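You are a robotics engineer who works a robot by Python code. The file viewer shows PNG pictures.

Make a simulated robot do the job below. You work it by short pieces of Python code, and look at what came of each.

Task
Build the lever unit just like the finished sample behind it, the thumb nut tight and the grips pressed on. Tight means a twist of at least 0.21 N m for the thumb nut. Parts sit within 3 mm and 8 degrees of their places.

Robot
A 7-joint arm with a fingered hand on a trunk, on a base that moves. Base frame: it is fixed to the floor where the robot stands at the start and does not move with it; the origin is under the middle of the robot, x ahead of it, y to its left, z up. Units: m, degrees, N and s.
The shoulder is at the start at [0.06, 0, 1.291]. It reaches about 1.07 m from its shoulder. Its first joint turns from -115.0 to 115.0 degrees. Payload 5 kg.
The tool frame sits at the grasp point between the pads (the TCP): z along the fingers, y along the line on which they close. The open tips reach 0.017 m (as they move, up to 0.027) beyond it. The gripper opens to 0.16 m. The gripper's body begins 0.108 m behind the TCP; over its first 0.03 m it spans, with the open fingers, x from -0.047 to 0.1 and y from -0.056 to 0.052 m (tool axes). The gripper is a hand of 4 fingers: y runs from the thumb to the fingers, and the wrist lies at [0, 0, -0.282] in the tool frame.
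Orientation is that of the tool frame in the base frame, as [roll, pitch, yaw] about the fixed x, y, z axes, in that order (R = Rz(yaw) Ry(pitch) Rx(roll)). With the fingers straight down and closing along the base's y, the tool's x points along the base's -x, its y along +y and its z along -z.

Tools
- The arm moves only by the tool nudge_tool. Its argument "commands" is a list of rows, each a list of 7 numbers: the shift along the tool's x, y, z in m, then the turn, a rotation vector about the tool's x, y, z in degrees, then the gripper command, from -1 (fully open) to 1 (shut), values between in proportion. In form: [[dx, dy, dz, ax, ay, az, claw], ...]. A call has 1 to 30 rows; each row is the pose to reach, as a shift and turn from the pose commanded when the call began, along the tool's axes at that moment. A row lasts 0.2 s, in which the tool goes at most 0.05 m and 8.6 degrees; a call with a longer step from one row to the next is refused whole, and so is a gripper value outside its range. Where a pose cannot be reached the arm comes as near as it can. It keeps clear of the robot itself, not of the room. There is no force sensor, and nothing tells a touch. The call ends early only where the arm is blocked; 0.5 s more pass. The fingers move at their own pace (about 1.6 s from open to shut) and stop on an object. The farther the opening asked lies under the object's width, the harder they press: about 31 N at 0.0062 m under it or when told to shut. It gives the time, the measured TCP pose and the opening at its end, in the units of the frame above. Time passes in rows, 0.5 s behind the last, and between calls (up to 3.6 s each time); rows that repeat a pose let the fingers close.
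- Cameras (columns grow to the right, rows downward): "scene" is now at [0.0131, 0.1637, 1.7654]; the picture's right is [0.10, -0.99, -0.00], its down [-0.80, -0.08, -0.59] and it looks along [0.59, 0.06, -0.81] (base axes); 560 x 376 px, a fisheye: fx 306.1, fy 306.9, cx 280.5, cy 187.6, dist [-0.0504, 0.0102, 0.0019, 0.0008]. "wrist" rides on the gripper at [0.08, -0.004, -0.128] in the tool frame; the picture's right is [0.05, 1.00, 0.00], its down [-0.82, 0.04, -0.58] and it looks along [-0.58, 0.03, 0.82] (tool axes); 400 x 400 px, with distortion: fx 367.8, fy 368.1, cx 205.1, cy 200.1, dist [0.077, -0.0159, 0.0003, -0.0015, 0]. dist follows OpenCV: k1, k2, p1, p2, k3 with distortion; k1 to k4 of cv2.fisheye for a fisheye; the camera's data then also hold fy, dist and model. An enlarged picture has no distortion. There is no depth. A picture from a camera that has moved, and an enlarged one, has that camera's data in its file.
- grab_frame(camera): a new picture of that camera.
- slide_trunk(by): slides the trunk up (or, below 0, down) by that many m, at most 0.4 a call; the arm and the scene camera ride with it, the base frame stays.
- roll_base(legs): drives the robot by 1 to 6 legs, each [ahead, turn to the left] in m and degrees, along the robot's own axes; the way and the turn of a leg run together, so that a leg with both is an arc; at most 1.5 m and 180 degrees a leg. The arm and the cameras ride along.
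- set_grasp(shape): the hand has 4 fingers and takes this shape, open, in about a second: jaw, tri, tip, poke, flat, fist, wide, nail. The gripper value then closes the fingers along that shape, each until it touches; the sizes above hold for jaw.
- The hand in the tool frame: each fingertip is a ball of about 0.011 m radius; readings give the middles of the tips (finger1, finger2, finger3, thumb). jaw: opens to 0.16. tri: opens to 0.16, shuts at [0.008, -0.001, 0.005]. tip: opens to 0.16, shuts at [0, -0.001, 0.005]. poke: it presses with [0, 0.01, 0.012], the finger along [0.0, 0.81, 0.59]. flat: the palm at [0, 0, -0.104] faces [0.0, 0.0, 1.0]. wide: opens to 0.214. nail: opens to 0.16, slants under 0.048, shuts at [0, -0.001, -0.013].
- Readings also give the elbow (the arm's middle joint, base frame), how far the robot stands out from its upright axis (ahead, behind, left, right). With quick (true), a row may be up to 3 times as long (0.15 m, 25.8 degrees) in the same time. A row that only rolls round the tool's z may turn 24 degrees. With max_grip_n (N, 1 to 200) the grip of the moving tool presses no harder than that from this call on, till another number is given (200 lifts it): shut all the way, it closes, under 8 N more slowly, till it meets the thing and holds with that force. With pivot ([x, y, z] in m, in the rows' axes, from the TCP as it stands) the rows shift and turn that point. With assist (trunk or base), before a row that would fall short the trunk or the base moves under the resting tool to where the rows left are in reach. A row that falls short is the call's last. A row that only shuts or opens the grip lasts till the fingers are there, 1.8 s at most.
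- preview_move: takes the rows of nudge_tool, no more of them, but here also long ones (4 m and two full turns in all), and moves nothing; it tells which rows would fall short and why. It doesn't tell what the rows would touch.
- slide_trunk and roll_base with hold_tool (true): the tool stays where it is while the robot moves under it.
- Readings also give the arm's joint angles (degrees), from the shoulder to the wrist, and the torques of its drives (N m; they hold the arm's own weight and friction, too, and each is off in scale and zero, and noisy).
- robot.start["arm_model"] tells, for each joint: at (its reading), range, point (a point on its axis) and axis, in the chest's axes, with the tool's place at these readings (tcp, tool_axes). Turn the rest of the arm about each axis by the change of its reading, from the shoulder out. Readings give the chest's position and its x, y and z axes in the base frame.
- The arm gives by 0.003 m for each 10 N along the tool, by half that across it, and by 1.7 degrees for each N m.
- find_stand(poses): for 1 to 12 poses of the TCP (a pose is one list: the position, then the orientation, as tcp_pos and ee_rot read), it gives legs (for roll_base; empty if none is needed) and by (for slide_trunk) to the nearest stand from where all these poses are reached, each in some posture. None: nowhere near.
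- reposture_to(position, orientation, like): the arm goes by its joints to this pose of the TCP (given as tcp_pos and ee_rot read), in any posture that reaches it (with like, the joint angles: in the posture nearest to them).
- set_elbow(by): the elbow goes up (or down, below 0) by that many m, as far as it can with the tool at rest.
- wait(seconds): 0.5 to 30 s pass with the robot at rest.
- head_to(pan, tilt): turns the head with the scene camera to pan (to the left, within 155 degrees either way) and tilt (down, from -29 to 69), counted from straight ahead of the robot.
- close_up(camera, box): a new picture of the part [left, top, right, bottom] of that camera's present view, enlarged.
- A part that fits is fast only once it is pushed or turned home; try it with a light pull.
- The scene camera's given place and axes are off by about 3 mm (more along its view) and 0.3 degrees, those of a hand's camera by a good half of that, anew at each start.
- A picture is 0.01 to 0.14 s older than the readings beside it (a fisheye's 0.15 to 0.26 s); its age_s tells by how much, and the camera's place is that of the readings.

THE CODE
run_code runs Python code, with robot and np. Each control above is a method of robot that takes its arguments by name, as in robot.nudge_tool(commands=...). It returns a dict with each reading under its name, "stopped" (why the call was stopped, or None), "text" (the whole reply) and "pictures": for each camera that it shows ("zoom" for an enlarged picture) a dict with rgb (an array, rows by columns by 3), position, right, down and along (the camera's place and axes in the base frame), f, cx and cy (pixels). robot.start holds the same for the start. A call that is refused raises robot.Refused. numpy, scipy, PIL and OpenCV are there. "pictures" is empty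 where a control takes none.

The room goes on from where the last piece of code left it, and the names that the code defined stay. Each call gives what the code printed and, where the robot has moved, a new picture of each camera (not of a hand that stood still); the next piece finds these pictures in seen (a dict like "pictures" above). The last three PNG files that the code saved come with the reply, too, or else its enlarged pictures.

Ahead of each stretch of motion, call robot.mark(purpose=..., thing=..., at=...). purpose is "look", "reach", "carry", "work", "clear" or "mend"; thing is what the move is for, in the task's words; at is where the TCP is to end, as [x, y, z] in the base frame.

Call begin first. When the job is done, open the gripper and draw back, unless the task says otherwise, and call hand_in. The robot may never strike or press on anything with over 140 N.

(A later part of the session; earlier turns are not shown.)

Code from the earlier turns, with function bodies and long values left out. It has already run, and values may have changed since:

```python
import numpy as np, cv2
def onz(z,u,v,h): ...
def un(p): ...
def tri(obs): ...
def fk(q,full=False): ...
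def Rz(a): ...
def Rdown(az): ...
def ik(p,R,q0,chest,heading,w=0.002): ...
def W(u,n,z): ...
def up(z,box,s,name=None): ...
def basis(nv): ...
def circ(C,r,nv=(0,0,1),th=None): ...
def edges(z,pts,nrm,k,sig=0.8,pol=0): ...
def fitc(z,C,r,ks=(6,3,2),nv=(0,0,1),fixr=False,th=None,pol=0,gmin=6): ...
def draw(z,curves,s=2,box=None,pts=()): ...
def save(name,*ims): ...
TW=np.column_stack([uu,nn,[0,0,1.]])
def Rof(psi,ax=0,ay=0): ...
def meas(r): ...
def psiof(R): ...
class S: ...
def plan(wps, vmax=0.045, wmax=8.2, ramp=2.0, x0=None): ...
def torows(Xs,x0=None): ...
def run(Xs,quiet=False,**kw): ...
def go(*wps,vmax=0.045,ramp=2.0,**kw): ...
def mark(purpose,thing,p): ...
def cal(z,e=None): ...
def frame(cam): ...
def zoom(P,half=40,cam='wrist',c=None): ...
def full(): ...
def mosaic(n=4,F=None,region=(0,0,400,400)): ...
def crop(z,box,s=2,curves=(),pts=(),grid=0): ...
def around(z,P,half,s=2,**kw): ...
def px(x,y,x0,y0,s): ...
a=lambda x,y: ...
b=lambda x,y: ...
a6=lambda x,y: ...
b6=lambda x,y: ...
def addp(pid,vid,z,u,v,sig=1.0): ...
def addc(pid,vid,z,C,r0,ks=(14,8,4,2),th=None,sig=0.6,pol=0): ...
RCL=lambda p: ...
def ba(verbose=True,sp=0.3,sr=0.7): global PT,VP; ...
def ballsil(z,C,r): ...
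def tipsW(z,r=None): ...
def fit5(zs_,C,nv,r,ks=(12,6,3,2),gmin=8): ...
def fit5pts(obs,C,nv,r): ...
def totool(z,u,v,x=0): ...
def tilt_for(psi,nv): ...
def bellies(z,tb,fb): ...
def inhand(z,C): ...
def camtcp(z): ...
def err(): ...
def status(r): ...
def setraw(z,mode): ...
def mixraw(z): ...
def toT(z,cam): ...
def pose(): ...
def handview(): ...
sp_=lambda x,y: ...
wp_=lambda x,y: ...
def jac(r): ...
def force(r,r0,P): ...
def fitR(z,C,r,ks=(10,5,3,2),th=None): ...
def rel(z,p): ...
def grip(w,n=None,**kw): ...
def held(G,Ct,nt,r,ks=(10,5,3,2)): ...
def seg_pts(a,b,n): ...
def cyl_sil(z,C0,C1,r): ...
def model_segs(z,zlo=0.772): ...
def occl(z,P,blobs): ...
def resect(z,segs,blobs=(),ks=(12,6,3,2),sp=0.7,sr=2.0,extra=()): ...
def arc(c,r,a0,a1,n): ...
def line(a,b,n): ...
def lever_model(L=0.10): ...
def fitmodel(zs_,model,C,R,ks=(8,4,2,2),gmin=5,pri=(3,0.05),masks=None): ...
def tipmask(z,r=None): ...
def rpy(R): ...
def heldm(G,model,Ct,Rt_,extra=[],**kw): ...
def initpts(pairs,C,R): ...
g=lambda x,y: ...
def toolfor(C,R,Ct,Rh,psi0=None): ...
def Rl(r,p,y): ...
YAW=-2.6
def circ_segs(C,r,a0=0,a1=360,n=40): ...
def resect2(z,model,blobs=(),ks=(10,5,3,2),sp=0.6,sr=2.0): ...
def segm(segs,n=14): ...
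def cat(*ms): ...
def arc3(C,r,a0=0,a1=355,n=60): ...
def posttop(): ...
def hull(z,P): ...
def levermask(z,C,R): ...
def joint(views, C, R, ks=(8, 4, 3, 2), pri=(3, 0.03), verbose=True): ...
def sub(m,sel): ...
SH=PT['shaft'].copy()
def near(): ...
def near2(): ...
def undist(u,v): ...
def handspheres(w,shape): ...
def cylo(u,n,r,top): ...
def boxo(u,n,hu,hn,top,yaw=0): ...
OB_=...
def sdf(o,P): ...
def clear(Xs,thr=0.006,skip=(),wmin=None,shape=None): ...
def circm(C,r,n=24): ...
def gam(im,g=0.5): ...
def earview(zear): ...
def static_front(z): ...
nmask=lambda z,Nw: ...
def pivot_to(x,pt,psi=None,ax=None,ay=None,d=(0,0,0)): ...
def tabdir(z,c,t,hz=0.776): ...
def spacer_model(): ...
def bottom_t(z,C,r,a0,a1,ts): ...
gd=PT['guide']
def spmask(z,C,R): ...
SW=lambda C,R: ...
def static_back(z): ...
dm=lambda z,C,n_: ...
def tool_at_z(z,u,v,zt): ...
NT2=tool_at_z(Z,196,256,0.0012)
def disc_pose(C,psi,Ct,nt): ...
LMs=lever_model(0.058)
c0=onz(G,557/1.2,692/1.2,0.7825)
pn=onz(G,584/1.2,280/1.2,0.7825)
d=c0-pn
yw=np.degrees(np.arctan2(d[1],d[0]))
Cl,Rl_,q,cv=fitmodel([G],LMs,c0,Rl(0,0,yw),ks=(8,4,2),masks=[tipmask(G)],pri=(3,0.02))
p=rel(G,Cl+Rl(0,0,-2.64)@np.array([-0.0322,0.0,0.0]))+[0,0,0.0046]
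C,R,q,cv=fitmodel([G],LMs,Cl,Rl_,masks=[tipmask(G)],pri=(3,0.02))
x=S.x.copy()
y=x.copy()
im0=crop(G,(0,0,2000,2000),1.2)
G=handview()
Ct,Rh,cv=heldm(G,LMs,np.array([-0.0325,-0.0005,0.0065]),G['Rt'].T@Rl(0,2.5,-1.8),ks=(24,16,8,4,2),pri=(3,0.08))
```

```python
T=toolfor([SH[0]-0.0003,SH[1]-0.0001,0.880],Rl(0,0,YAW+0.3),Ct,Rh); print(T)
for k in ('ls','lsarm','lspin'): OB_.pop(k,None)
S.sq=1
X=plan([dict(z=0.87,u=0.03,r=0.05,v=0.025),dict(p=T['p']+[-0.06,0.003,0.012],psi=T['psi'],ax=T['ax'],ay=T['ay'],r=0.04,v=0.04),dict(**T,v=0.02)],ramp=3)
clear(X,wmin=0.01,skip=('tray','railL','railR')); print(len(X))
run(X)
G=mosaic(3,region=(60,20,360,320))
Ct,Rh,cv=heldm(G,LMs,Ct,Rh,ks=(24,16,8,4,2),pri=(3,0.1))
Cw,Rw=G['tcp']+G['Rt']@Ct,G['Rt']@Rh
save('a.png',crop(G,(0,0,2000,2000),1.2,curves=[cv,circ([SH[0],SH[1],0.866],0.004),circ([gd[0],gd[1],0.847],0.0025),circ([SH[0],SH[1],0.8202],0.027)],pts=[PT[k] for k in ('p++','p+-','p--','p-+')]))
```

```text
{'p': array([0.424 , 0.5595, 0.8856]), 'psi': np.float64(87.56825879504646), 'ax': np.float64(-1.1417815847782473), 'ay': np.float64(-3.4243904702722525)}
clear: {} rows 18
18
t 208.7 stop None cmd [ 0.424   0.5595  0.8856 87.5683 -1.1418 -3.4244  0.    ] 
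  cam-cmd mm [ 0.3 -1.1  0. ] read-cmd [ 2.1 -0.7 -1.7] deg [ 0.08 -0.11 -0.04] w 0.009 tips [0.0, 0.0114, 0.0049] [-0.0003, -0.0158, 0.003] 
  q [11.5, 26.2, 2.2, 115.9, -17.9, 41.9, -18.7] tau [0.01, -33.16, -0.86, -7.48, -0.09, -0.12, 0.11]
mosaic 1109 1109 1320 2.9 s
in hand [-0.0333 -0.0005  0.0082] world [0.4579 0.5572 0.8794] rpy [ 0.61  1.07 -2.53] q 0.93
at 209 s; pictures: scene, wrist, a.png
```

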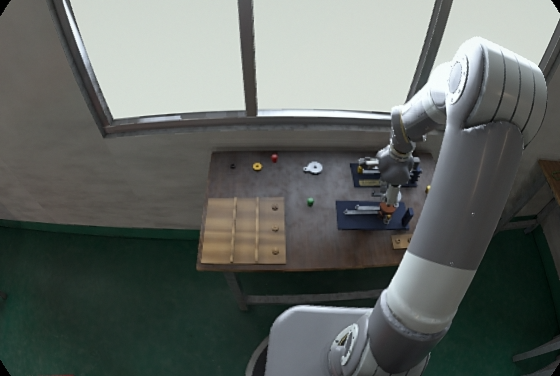

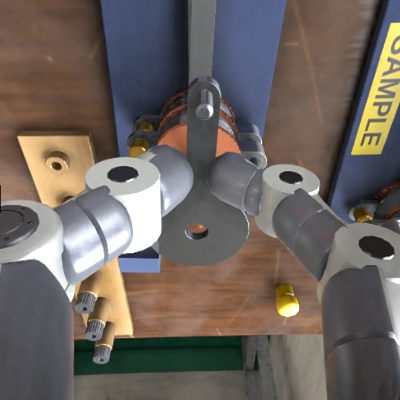

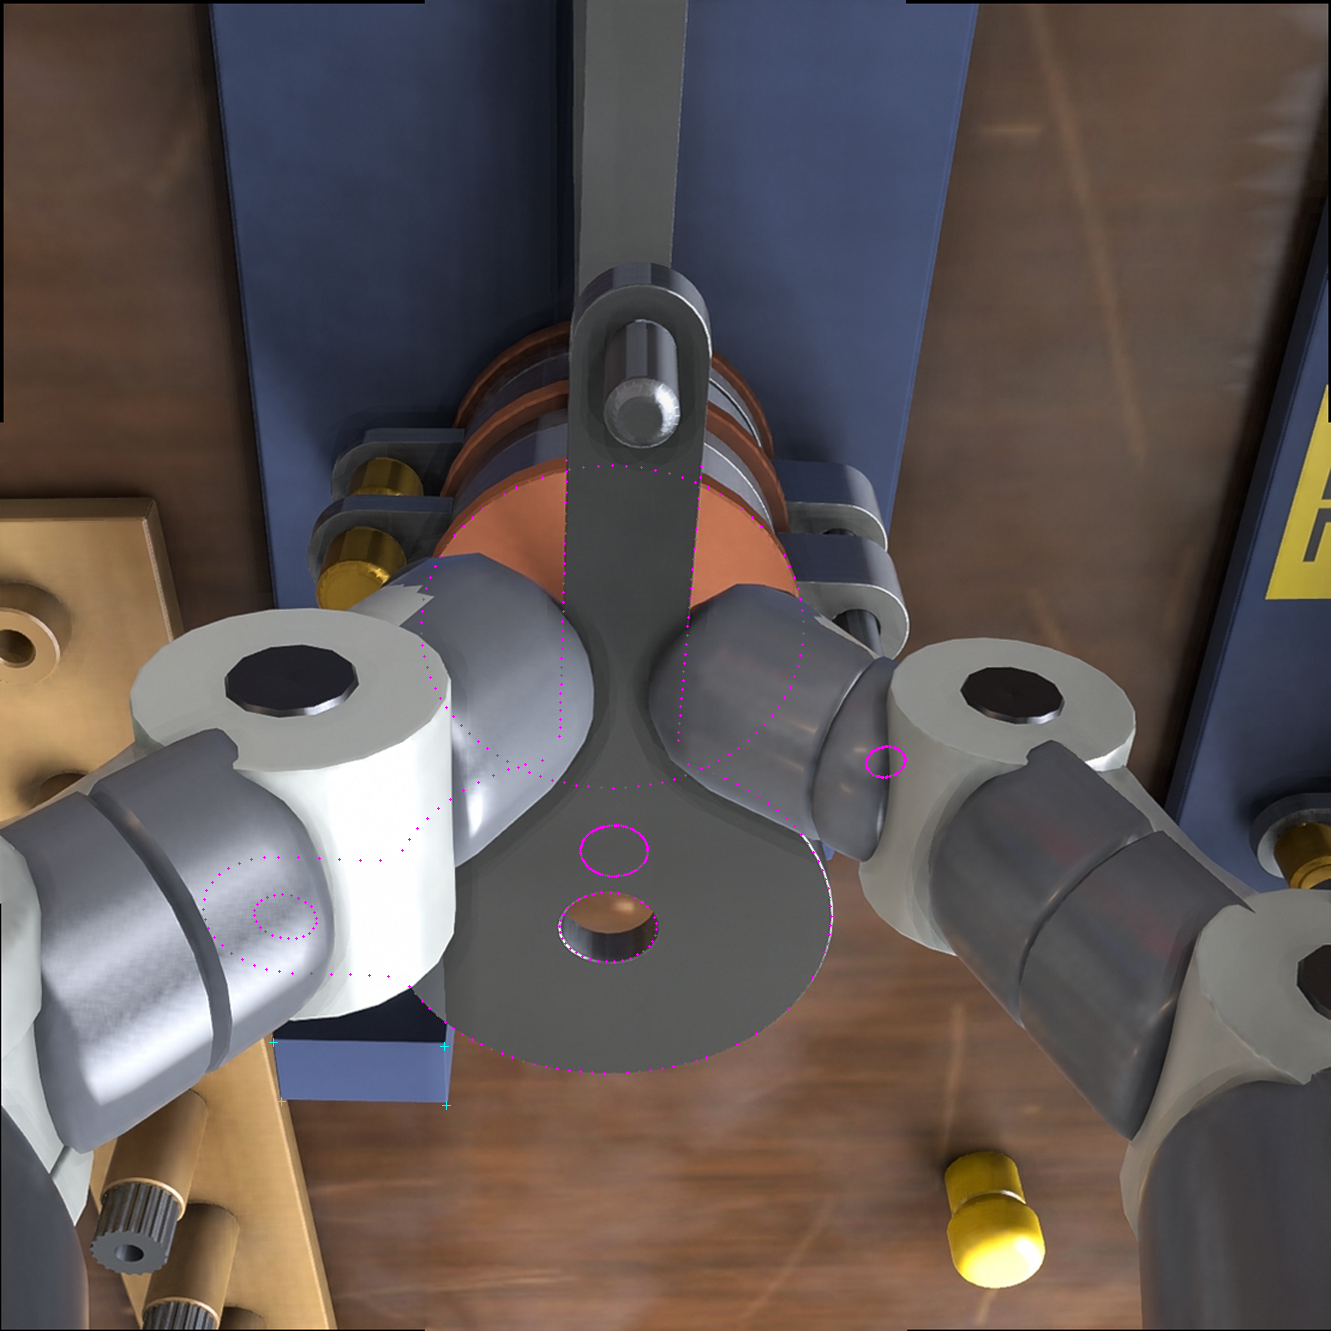

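```python
Gh3=G
T=toolfor([SH[0]-0.0003,SH[1]+0.0002,0.860],Rl(0,0,YAW+0.3),Ct,Rh); T['p']=rel(G,T['p']); print(T)
go(T|dict(p=T['p']+[0,0,0.013],r=0.002,v=0.008),T|dict(v=0.006))
G=handview()
Ct,Rh,cv=heldm(G,LMs,Ct,Rh,ks=(16,8,4,2),pri=(1.5,0.1))
save('a.png',crop(G,(0,0,2000,2000),1.5,curves=[cv,circ([SH[0],SH[1],0.866],0.004)]))
```

```text
{'p': array([0.4238, 0.5604, 0.8655]), 'psi': np.float64(87.8214236801797), 'ax': np.float64(-0.5735823168649218), 'ay': np.float64(-4.544915822725592)}
t 210.1 stop None cmd [ 0.4238  0.5604  0.8655 87.8214 -0.5736 -4.5449  0.    ] 
  cam-cmd mm [-0.2  0.3 -0. ] read-cmd [ 0.1 -0.1 -1.4] deg [-0.33  0.19  0.17] w 0.009 tips [0.0, 0.0114, 0.0049] [-0.0003, -0.0158, 0.003] 
  q [10.2, 28.9, 1.4, 115.4, -18.9, 40.1, -16.7] tau [0.26, -35.18, -0.35, -6.96, -0.11, -0.2, 0.12]
mosaic 763 688 1124 1.3 s
in hand [-0.0335 -0.0004  0.0085] world [0.4577 0.5589 0.8596] rpy [-0.39  0.24 -2.17] q 0.96
at 210 s; pictures: scene, wrist, a.png
```

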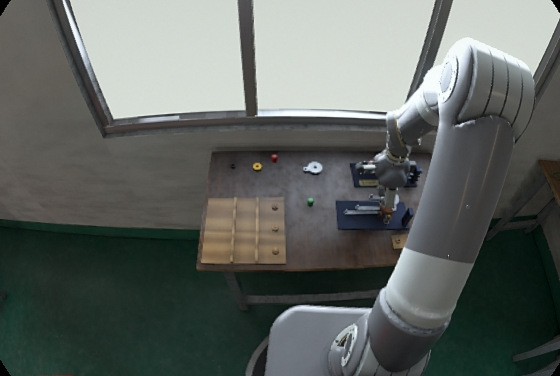

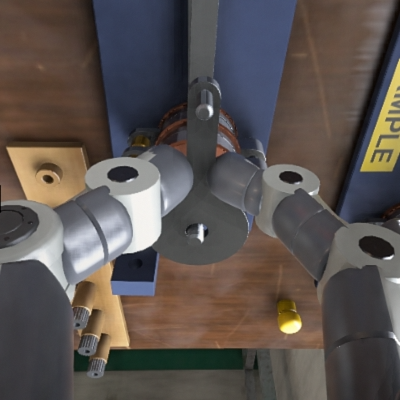

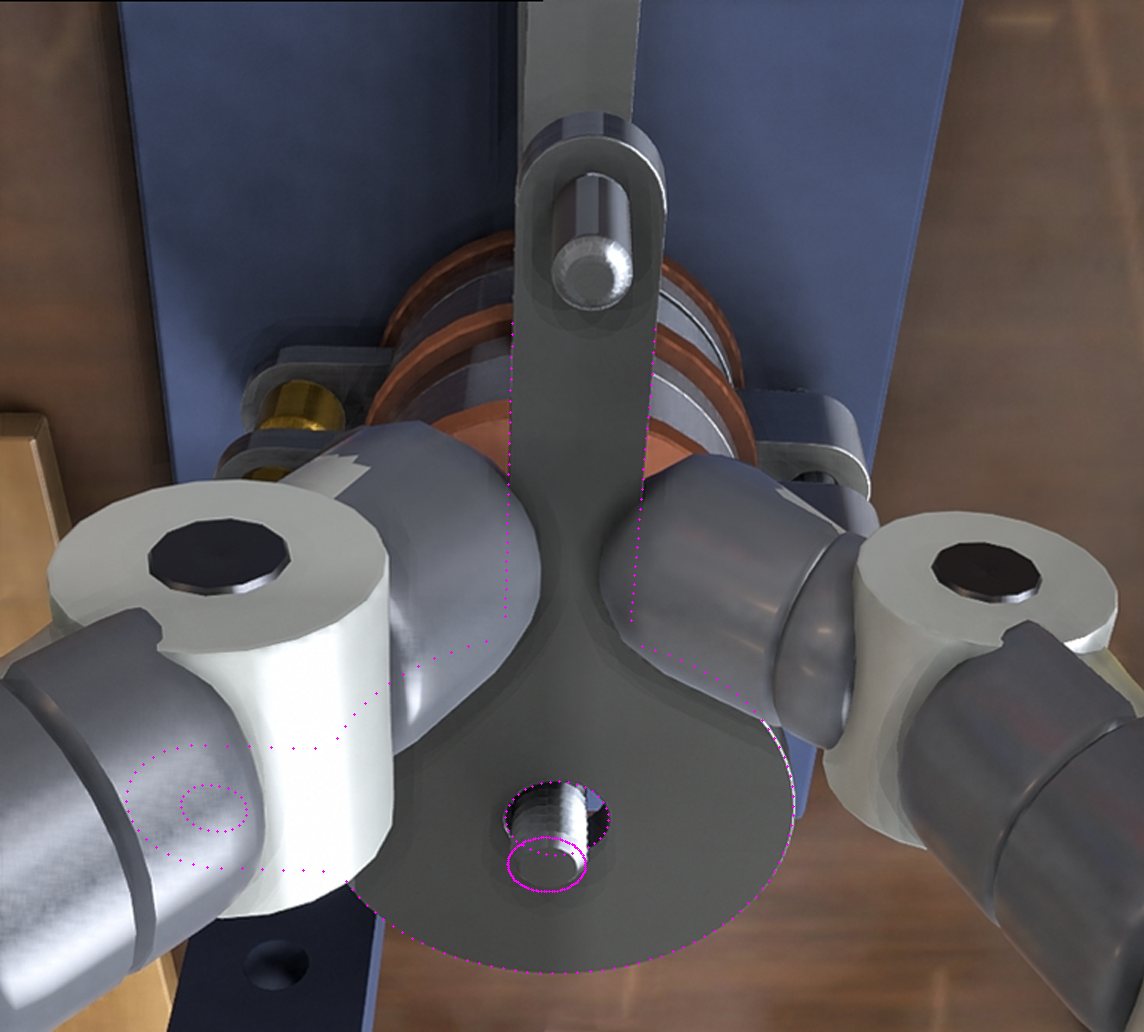

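```python
r0=S.r
go(dict(d=(0.0003,-0.0008,-0.003),r=0.002,v=0.004),dict(d=(0,0,-0.013),r=0.002,v=0.005),dict(d=(0,0,-0.015),v=0.008))
G=handview()
Ct,Rh,cv=heldm(G,LMs,Ct,Rh,ks=(16,8,4,2),pri=(1.5,0.1)); print(force(S.r,r0,TW@S.x[:3]))
save('a.png',crop(G,(0,0,2000,2000),1.5,curves=[cv]))
```

```text
t 212.0 stop None cmd [ 0.4241  0.5596  0.8345 87.8214 -0.5736 -4.5449  0.    ] 
  cam-cmd mm [-1.3  0.1 -1.9] read-cmd [-0.2 -0.9 -2.1] deg [-0.28  0.23  0.12] w 0.009 tips [0.0, 0.0114, 0.0049] [-0.0003, -0.0158, 0.003] 
  q [9.9, 32.5, 0.9, 115.7, -18.3, 35.7, -14.8] tau [0.15, -36.45, -0.5, -6.81, -0.02, -0.16, 0.11]
mosaic 763 688 1124 1.3 s
in hand [-0.0334 -0.0005  0.0087] world [0.4575 0.5579 0.8275] rpy [ 0.09  0.34 -2.31] q 0.94
(array([ 0.1, -0.2, -0.1]), array([-0.1, -1.2, -0.3,  0.3,  0.5,  0.2, -0.5]))
at 212 s; pictures: scene, wrist, a.png
```

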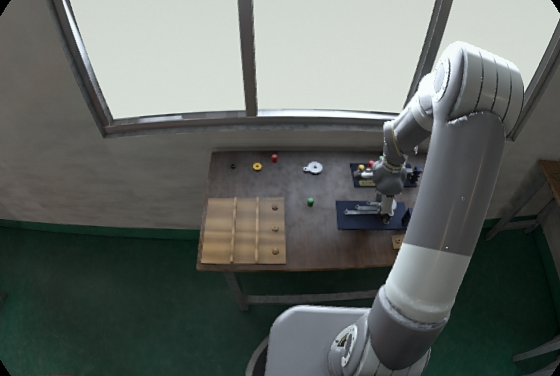

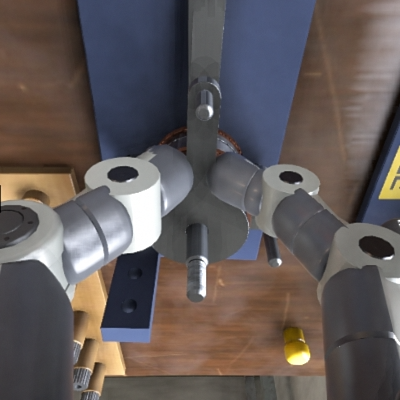

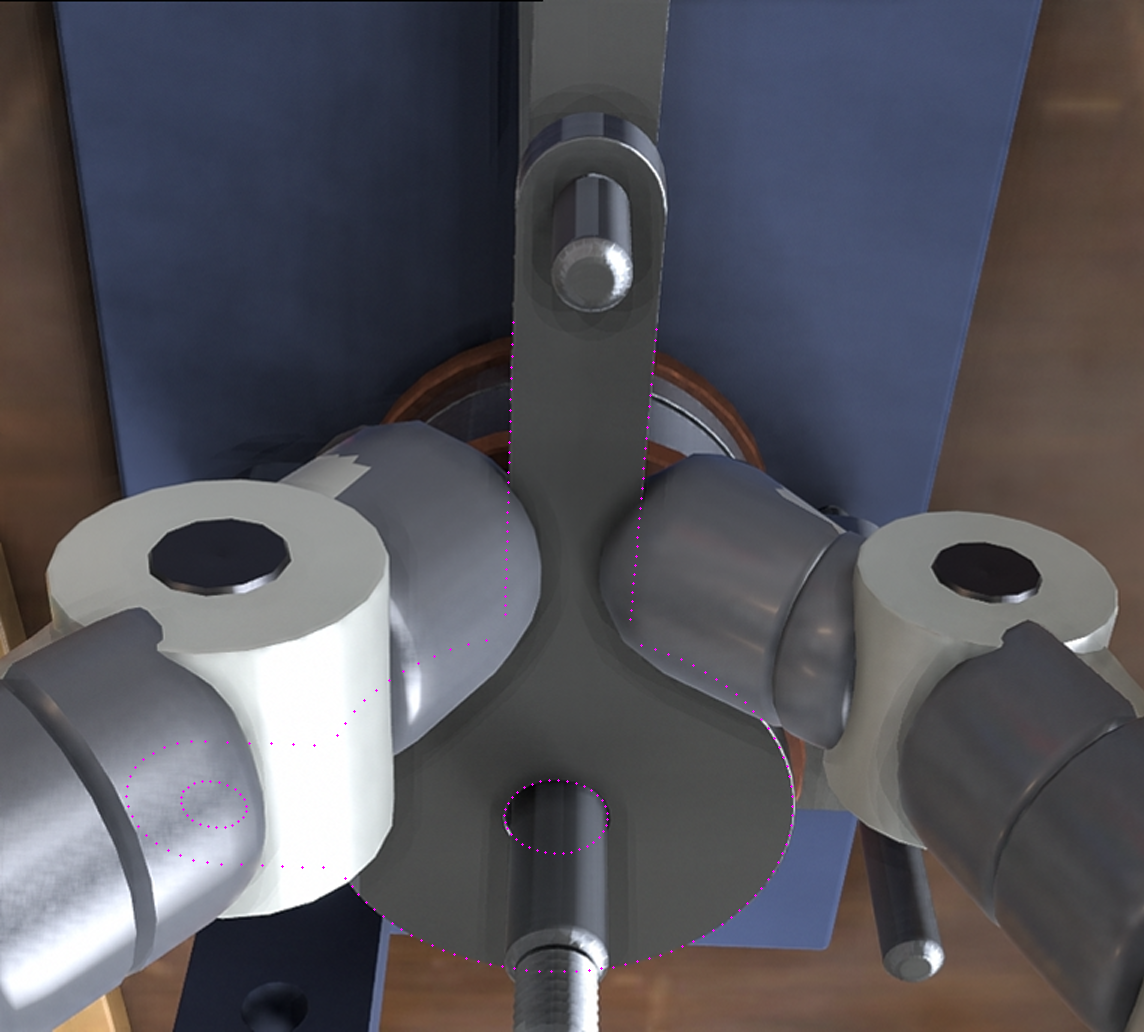

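```python
y=S.x.copy(); y[2]-=0.0006; z_=y.copy(); z_[6]=0.026
run([y,z_]); S.sq=0
G=handview()
Cs_,Rs_,q,cv=fitmodel([G],LMs,[SH[0],SH[1],0.8255],Rl(0,0,YAW),ks=(16,8,4,2),masks=[tipmask(G)],pri=(3,0.02)); print(Cs_,rpy(Rs_),q)
save('a.png',crop(G,(0,0,2000,2000),1.5,curves=[cv]))
```

```text
t 213.7 stop None cmd [ 0.4241  0.5596  0.8339 87.8214 -0.5736 -4.5449  0.026 ] 
  cam-cmd mm [-1.2  0.1 -1. ] read-cmd [-0.2 -0.9 -1.4] deg [-0.24  0.19  0.11] w 0.0248 tips [0.0002, 0.0226, 0.006] [-0.0003, -0.0252, 0.0033] 
  q [9.8, 32.5, 0.9, 115.7, -18.3, 35.6, -14.7] tau [0.03, -35.31, -0.64, -6.38, -0.1, -0.1, 0.03]
mosaic 763 688 1124 1.2 s
[0.4567 0.5582 0.8253] [-0.1  -0.11 -2.26] 0.934640522875817
at 214 s; pictures: scene, wrist, a.png
```

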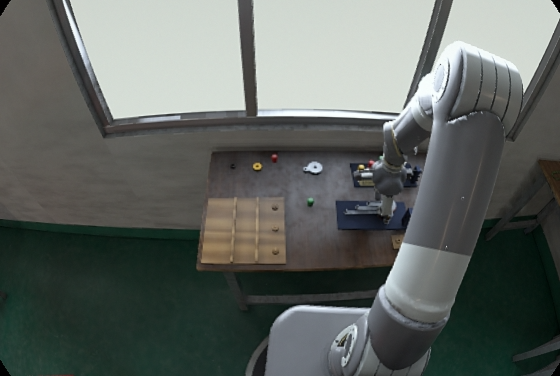

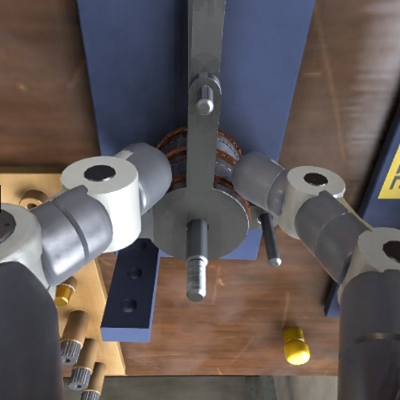

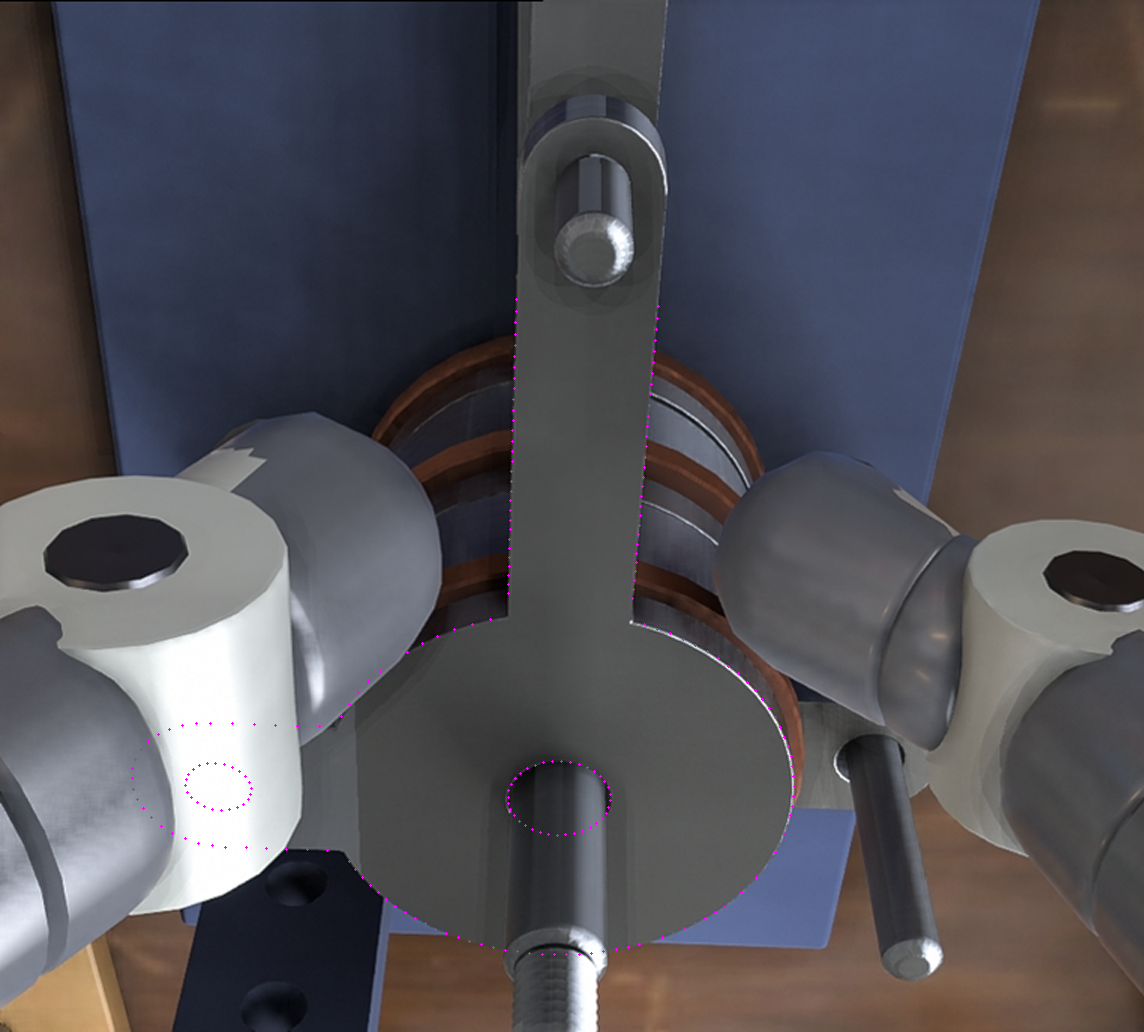

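```python
OB_['stack']=cylo(SH[0],SH[1],0.027,0.8255); OB_['armS']=boxo(0.42,0.5597,0.037,0.006,0.8255,-2.6); OB_['pinS']=cylo(0.389,0.561,0.004,0.839)
OB_['ear']=boxo(0.4565,0.528,0.009,0.015,0.8255,-2.6)
N3=np.array([0.5712,0.455,0.7877])
for ps in (70,75,80,85): clear(np.r_[N3+[0,0,0.0025],ps,0,0,0.024],thr=0.012)
hov=N3+[0,0,0.027]
X=plan([dict(z=0.87,r=0.015,v=0.03),dict(u=0.445,n=0.535,z=0.905,ax=0,ay=0,r=0.025),dict(u=0.555,n=0.465,z=0.89,psi=78,w=0.024,r=0.03),dict(u=hov[0],n=hov[1],z=0.85,r=0.02,v=0.03),dict(p=hov,v=0.02)])
clear(X,thr=0.008); print(len(X))
```

```text
clear: {'table': (np.float64(10.2), 't0', 0.0), 'rack': (np.float64(4.2), 't0', 0.0), 'n3': (np.float64(1.9), 'f0', 0.0)} rows 1
clear: {'table': (np.float64(10.2), 't0', 0.0), 'rack': (np.float64(4.2), 't0', 0.0), 'n3': (np.float64(2.0), 'f0', 0.0)} rows 1
clear: {'table': (np.float64(10.2), 't0', 0.0), 'rack': (np.float64(4.2), 't0', 0.0), 'n3': (np.float64(2.1), 'f0', 0.0)} rows 1
clear: {'table': (np.float64(10.2), 't0', 0.0), 'post': (np.float64(7.1), 's1_2', 0.0), 'rack': (np.float64(4.2), 't0', 0.0), 'n3': (np.float64(2.2), 'f0', 0.0)} rows 1
clear: {'stack': (np.float64(4.1), 't0', 0.0), 'armS': (np.float64(7.7), 't0', 0.0)} rows 11
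11
at 214 s; pictures: none, as the robot has not moved
```

```python
mark('reach','nipple',N3+[0,0,0.0025])
run(X,max_grip_n=8)
GF=mosaic(4); Gn3=GF; Z=zoom(N3,33)
save('a.png',crop(GF,(0,0,2000,2000),0.8),crop(Z,(0,0,400,400),2,curves=[circ(N3,0.0044)],grid=50))
```

```text
t 216.4 stop None cmd [ 0.5712  0.455   0.8147 78.      0.      0.      0.024 ] 
  cam-cmd mm [0.7 1.1 0.3] read-cmd [ 1.5 -0.6 -1.4] deg [ 0.03 -0.01 -0.08] w 0.024 tips [0.0, 0.022, 0.0053] [-0.0003, -0.0252, 0.0033] 
  q [34.2, 33.5, 1.3, 118.1, -9.8, 32.7, -34.5] tau [-0.24, -34.74, -0.13, -5.95, 0.07, -0.14, 0.16]
mosaic 1428 1443 1328 7.2 s
at 216 s; pictures: scene, wrist, a.png
```

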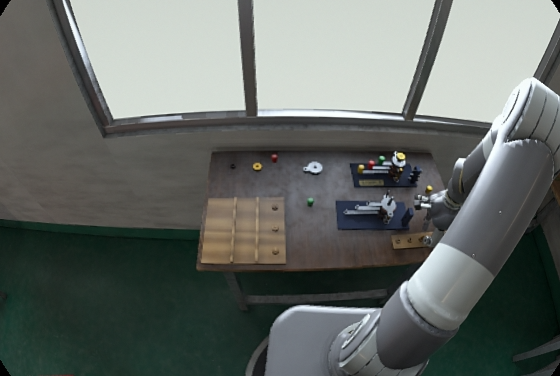

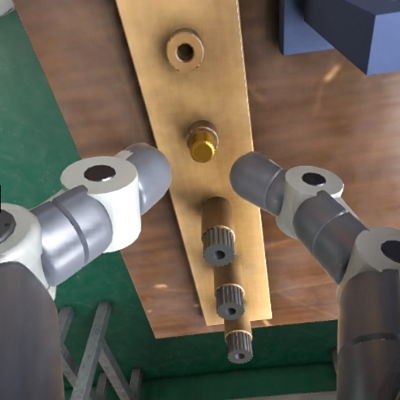

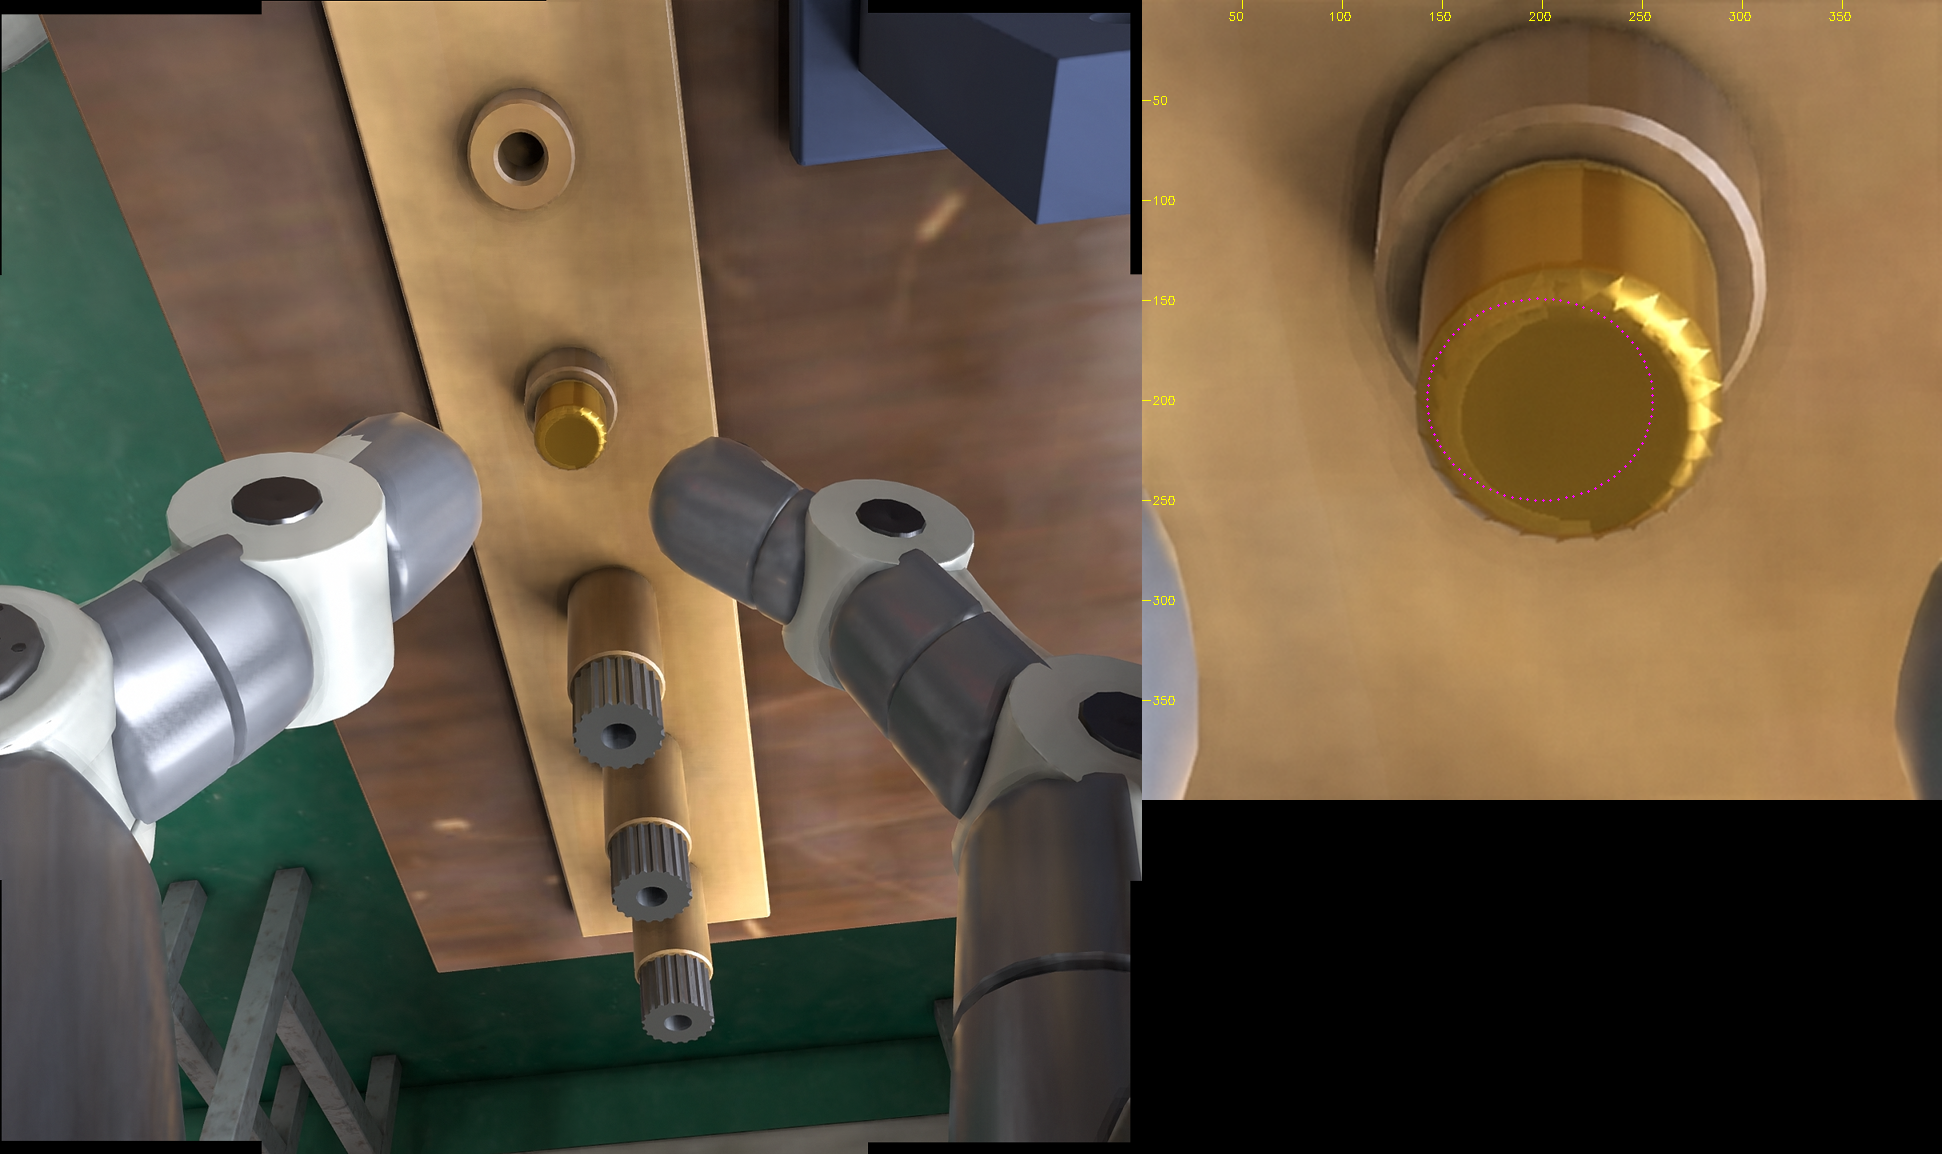

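```python
Nn=onz(Z,216,209,0.7877); print(Nn)
p=rel(Z,Nn)+[0,0,0.002]; print(p)
go(dict(p=p,v=0.012))
Z=near2(); Gn3b=mosaic(4)
save('a.png',crop(Z,(0,0,400,400),2,curves=[circ(Nn,0.0044),circ(Z['tcp']+Z['Rt']@NT2,0.006)],grid=50),crop(Gn3b,(400,600,1100,1443),1.2))
```

```text
[0.5722 0.4562 0.7877]
[0.5718 0.4556 0.7895]
t 217.6 stop None cmd [ 0.5718  0.4556  0.7895 78.      0.      0.      0.024 ] 
  cam-cmd mm [ 0.6 -0.3  1. ] read-cmd [ 0.4 -0.2 -0.3] deg [ 0.07 -0.08 -0.07] w 0.024 tips [0.0, 0.022, 0.0053] [-0.0003, -0.0252, 0.0033] 
  q [34.1, 36.7, 1.2, 117.7, -9.1, 29.5, -33.5] tau [0.89, -34.86, -0.79, -5.49, 0.06, -0.07, -0.01]
mosaic 1428 1443 1328 5.7 s
at 218 s; pictures: scene, wrist, a.png
```

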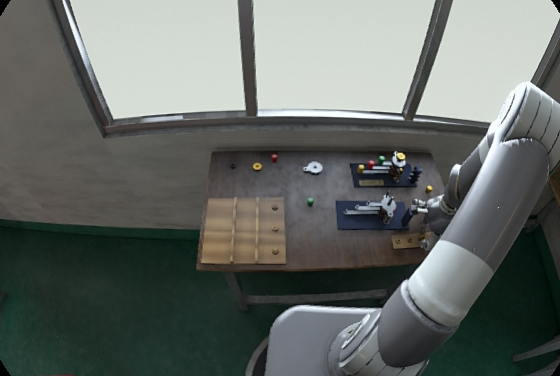

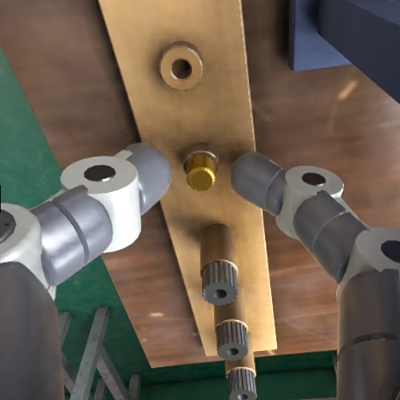

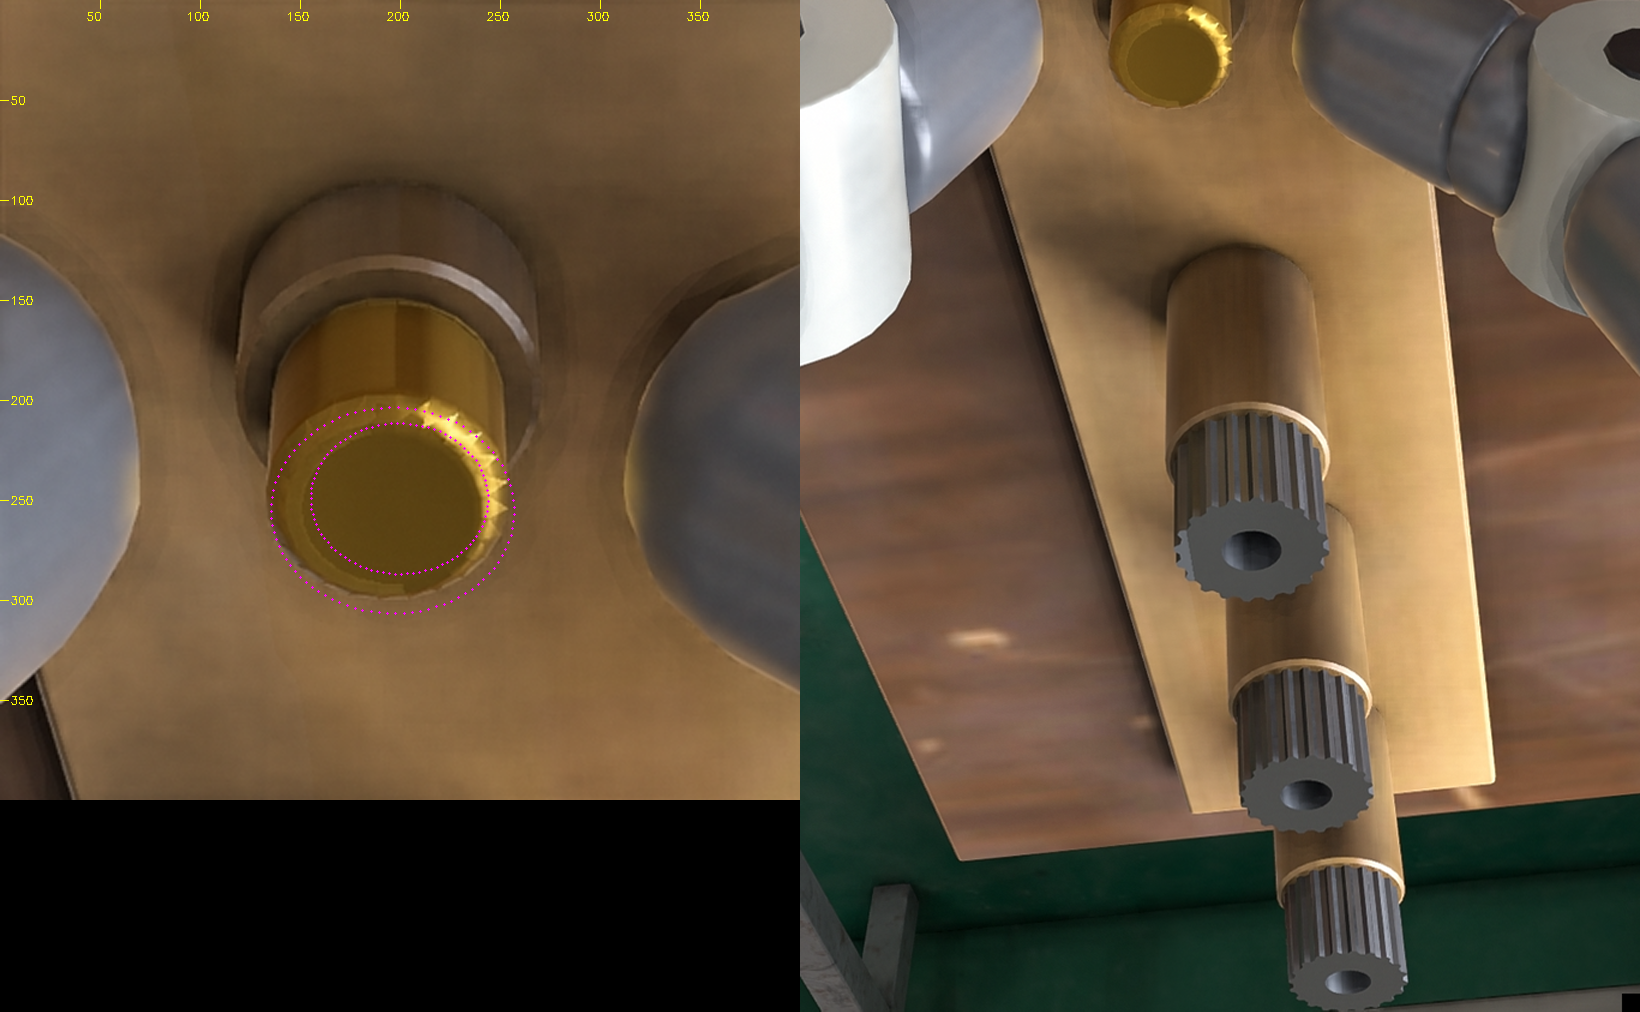

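```python
print(inhand(Z,onz(Z,196,252,0.7877)))
grip(0.004,8)
Z0=near2()
if 0.008<S.r['width']<0.0135:
    mark('carry','nipple',(0.456,0.522,0.84))
    go(dict(d=(0,0,0.016),v=0.008))
Z=near2()
save('a.png',crop(Z0,(0,0,400,400),2,curves=[circ(Z0['tcp']+Z0['Rt']@NT2,0.0044)],grid=50),crop(Z,(0,0,400,400),2,curves=[circ(Z['tcp']+Z['Rt']@NT2,0.0044)],grid=50))
```

```text
[-0.0002  0.0004  0.0023]
t 218.9 stop None cmd [ 0.5718  0.4556  0.7895 78.      0.      0.      0.004 ] 
  cam-cmd mm [ 0.6 -0.4  1. ] read-cmd [ 0.3 -0.2 -0.3] deg [ 0.1  -0.09 -0.07] w 0.0096 tips [-0.0005, 0.0138, 0.0059] [0.0, -0.0168, 0.0028] 
  q [34.2, 36.7, 1.2, 117.7, -9.1, 29.4, -33.5] tau [0.21, -34.71, -0.16, -5.26, -0.04, 0.13, 0.09]
t 220.0 stop None cmd [ 0.5718  0.4556  0.8055 78.      0.      0.      0.004 ] 
  cam-cmd mm [-0.8 -0.6  0. ] read-cmd [-0.6 -0.6 -1. ] deg [ 0.08  0.07 -0.18] w 0.009 tips [-0.0005, 0.0138, 0.0059] [0.0, -0.0162, 0.0043] 
  q [34.1, 34.6, 1.2, 118.1, -9.5, 31.4, -34.0] tau [-0.56, -34.44, -0.5, -6.18, -0.08, 0.0, 0.07]
at 220 s; pictures: scene, wrist, a.png
```

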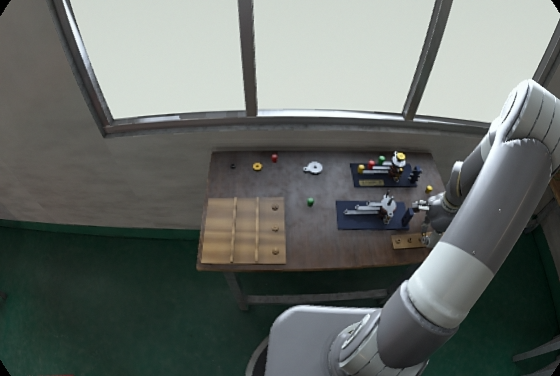

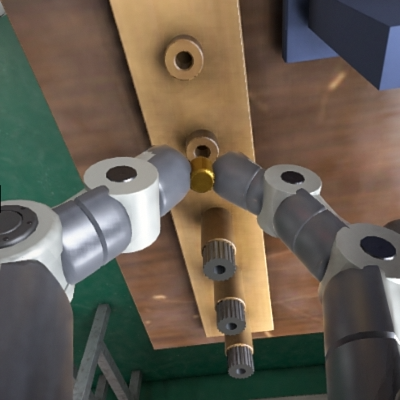

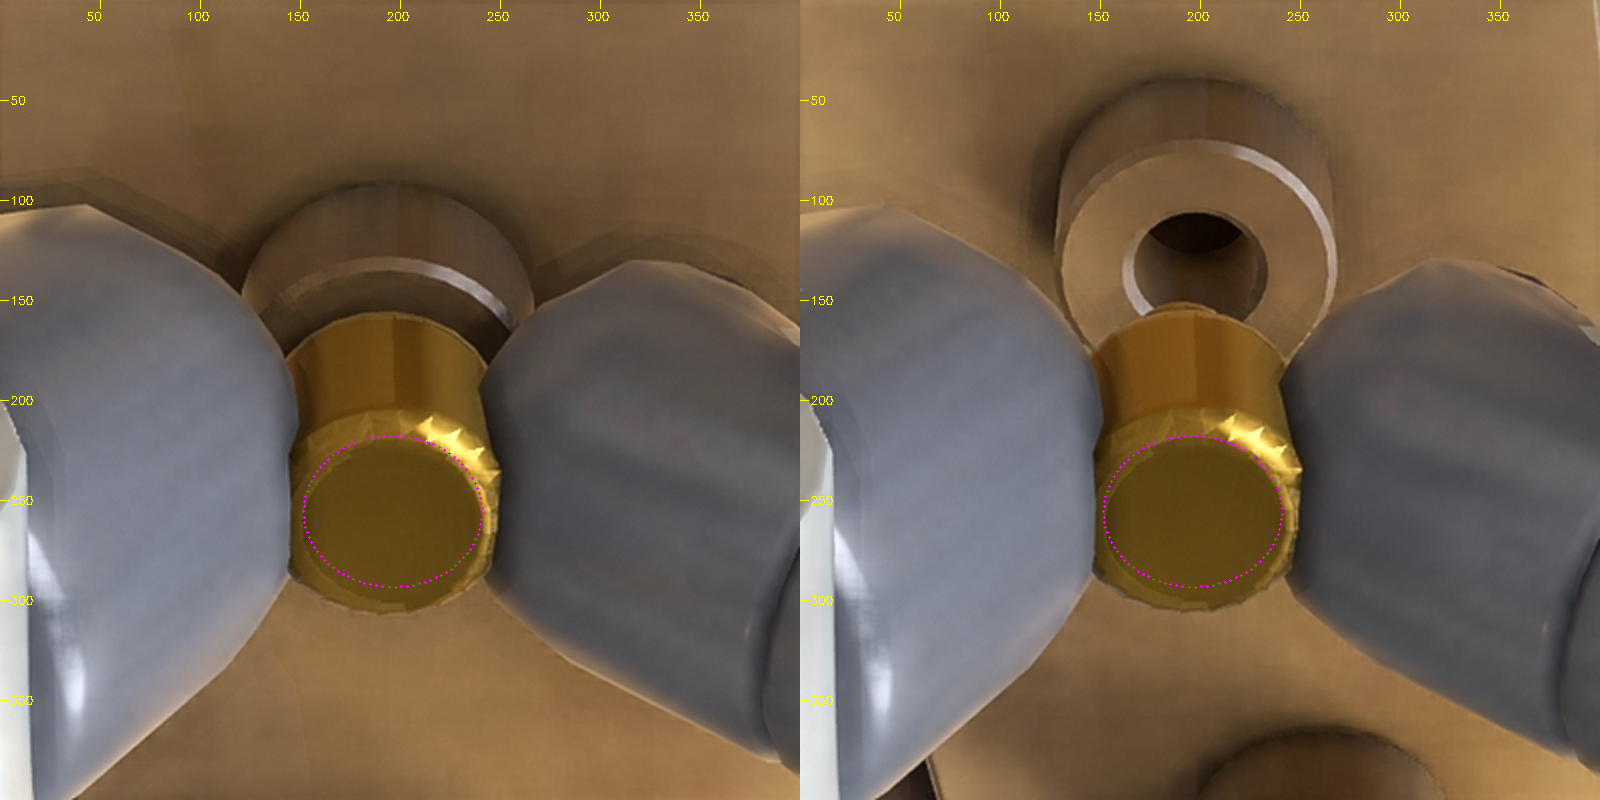

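```python
NT3=tool_at_z(Z,196,260,0.002); print(NT3)
NB3=NT3+[0.0003,-0.0003,0.0175]
EH=np.array([0.4575,0.5578,0.8253])+Rl(0,0,-2.3)@[0,-0.036,0]
OB_.pop('n3',None)
R_=Rof(187,0.7,0); p=EH+[0,0,0.006]-R_@NB3; print(p)
X=plan([dict(u=0.565,n=0.46,z=0.875,psi=90,r=0.03,v=0.03),dict(u=0.475,n=0.495,z=0.89,psi=178,r=0.02,v=0.03),dict(p=p+[0,-0.003,0.014],psi=187,ax=0.7,r=0.006,v=0.02),dict(p=p,v=0.01)])
clear(X,wmin=0.011,thr=0.01); print(len(X))
```

```text
[-0.0009  0.0004  0.002 ]
[0.456  0.5212 0.8508]
clear: {'ear': (np.float64(8.6), 'f0', 17.0)} rows 18
18
at 220 s; pictures: none, as the robot has not moved
```

```python
run(X)
GF,Z=earview(0.8253)
def nipmask(G,a,b): return [hull(G,np.vstack([circ(G['tcp']+G['Rt']@a,0.007),circ(G['tcp']+G['Rt']@b,0.007)]))]
C4,R4,q,cv=fitmodel([GF],LMs,[0.4575,0.5578,0.8253],Rl(0,0,-2.3),ks=(10,6,3,2),pri=(1.5,0.01),masks=[tipmask(GF)+nipmask(GF,NT3,NB3)]); EH4=C4+R4@[0,-0.036,0]; print(C4,rpy(R4),q,EH4)
print('tip',GF['tcp']+GF['Rt']@NB3)
save('a.png',crop(GF,(200,200,1000,1000),1.2,curves=[cv]),crop(Z,(0,0,400,400),2.4,curves=[circ(EH4,0.00342),circ(Z['tcp']+Z['Rt']@NT3,0.0044),circ(Z['tcp']+Z['Rt']@NB3,0.0025)],grid=50))
```

```text
t 223.9 stop None cmd [  0.456    0.5212   0.8508 187.       0.7      0.       0.004 ] 
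  cam-cmd mm [-0.2 -0.  -0.2] read-cmd [ 1.1 -1.2 -1.9] deg [-0.05  0.05  0.02] w 0.009 tips [-0.0005, 0.0138, 0.0059] [0.0, -0.0162, 0.0043] 
  q [37.8, 31.0, 24.9, 119.1, -33.9, 39.9, -110.0] tau [0.15, -33.27, 1.27, -6.3, -0.04, 0.04, 0.05]
mosaic 1094 1105 1015 2.8 s
[0.4571 0.5584 0.8256] [ 0.19 -0.22 -2.2 ] 1.0 [0.4557 0.5224 0.8254]
tip [0.456  0.5218 0.8312]
at 224 s; pictures: scene, wrist, a.png
```

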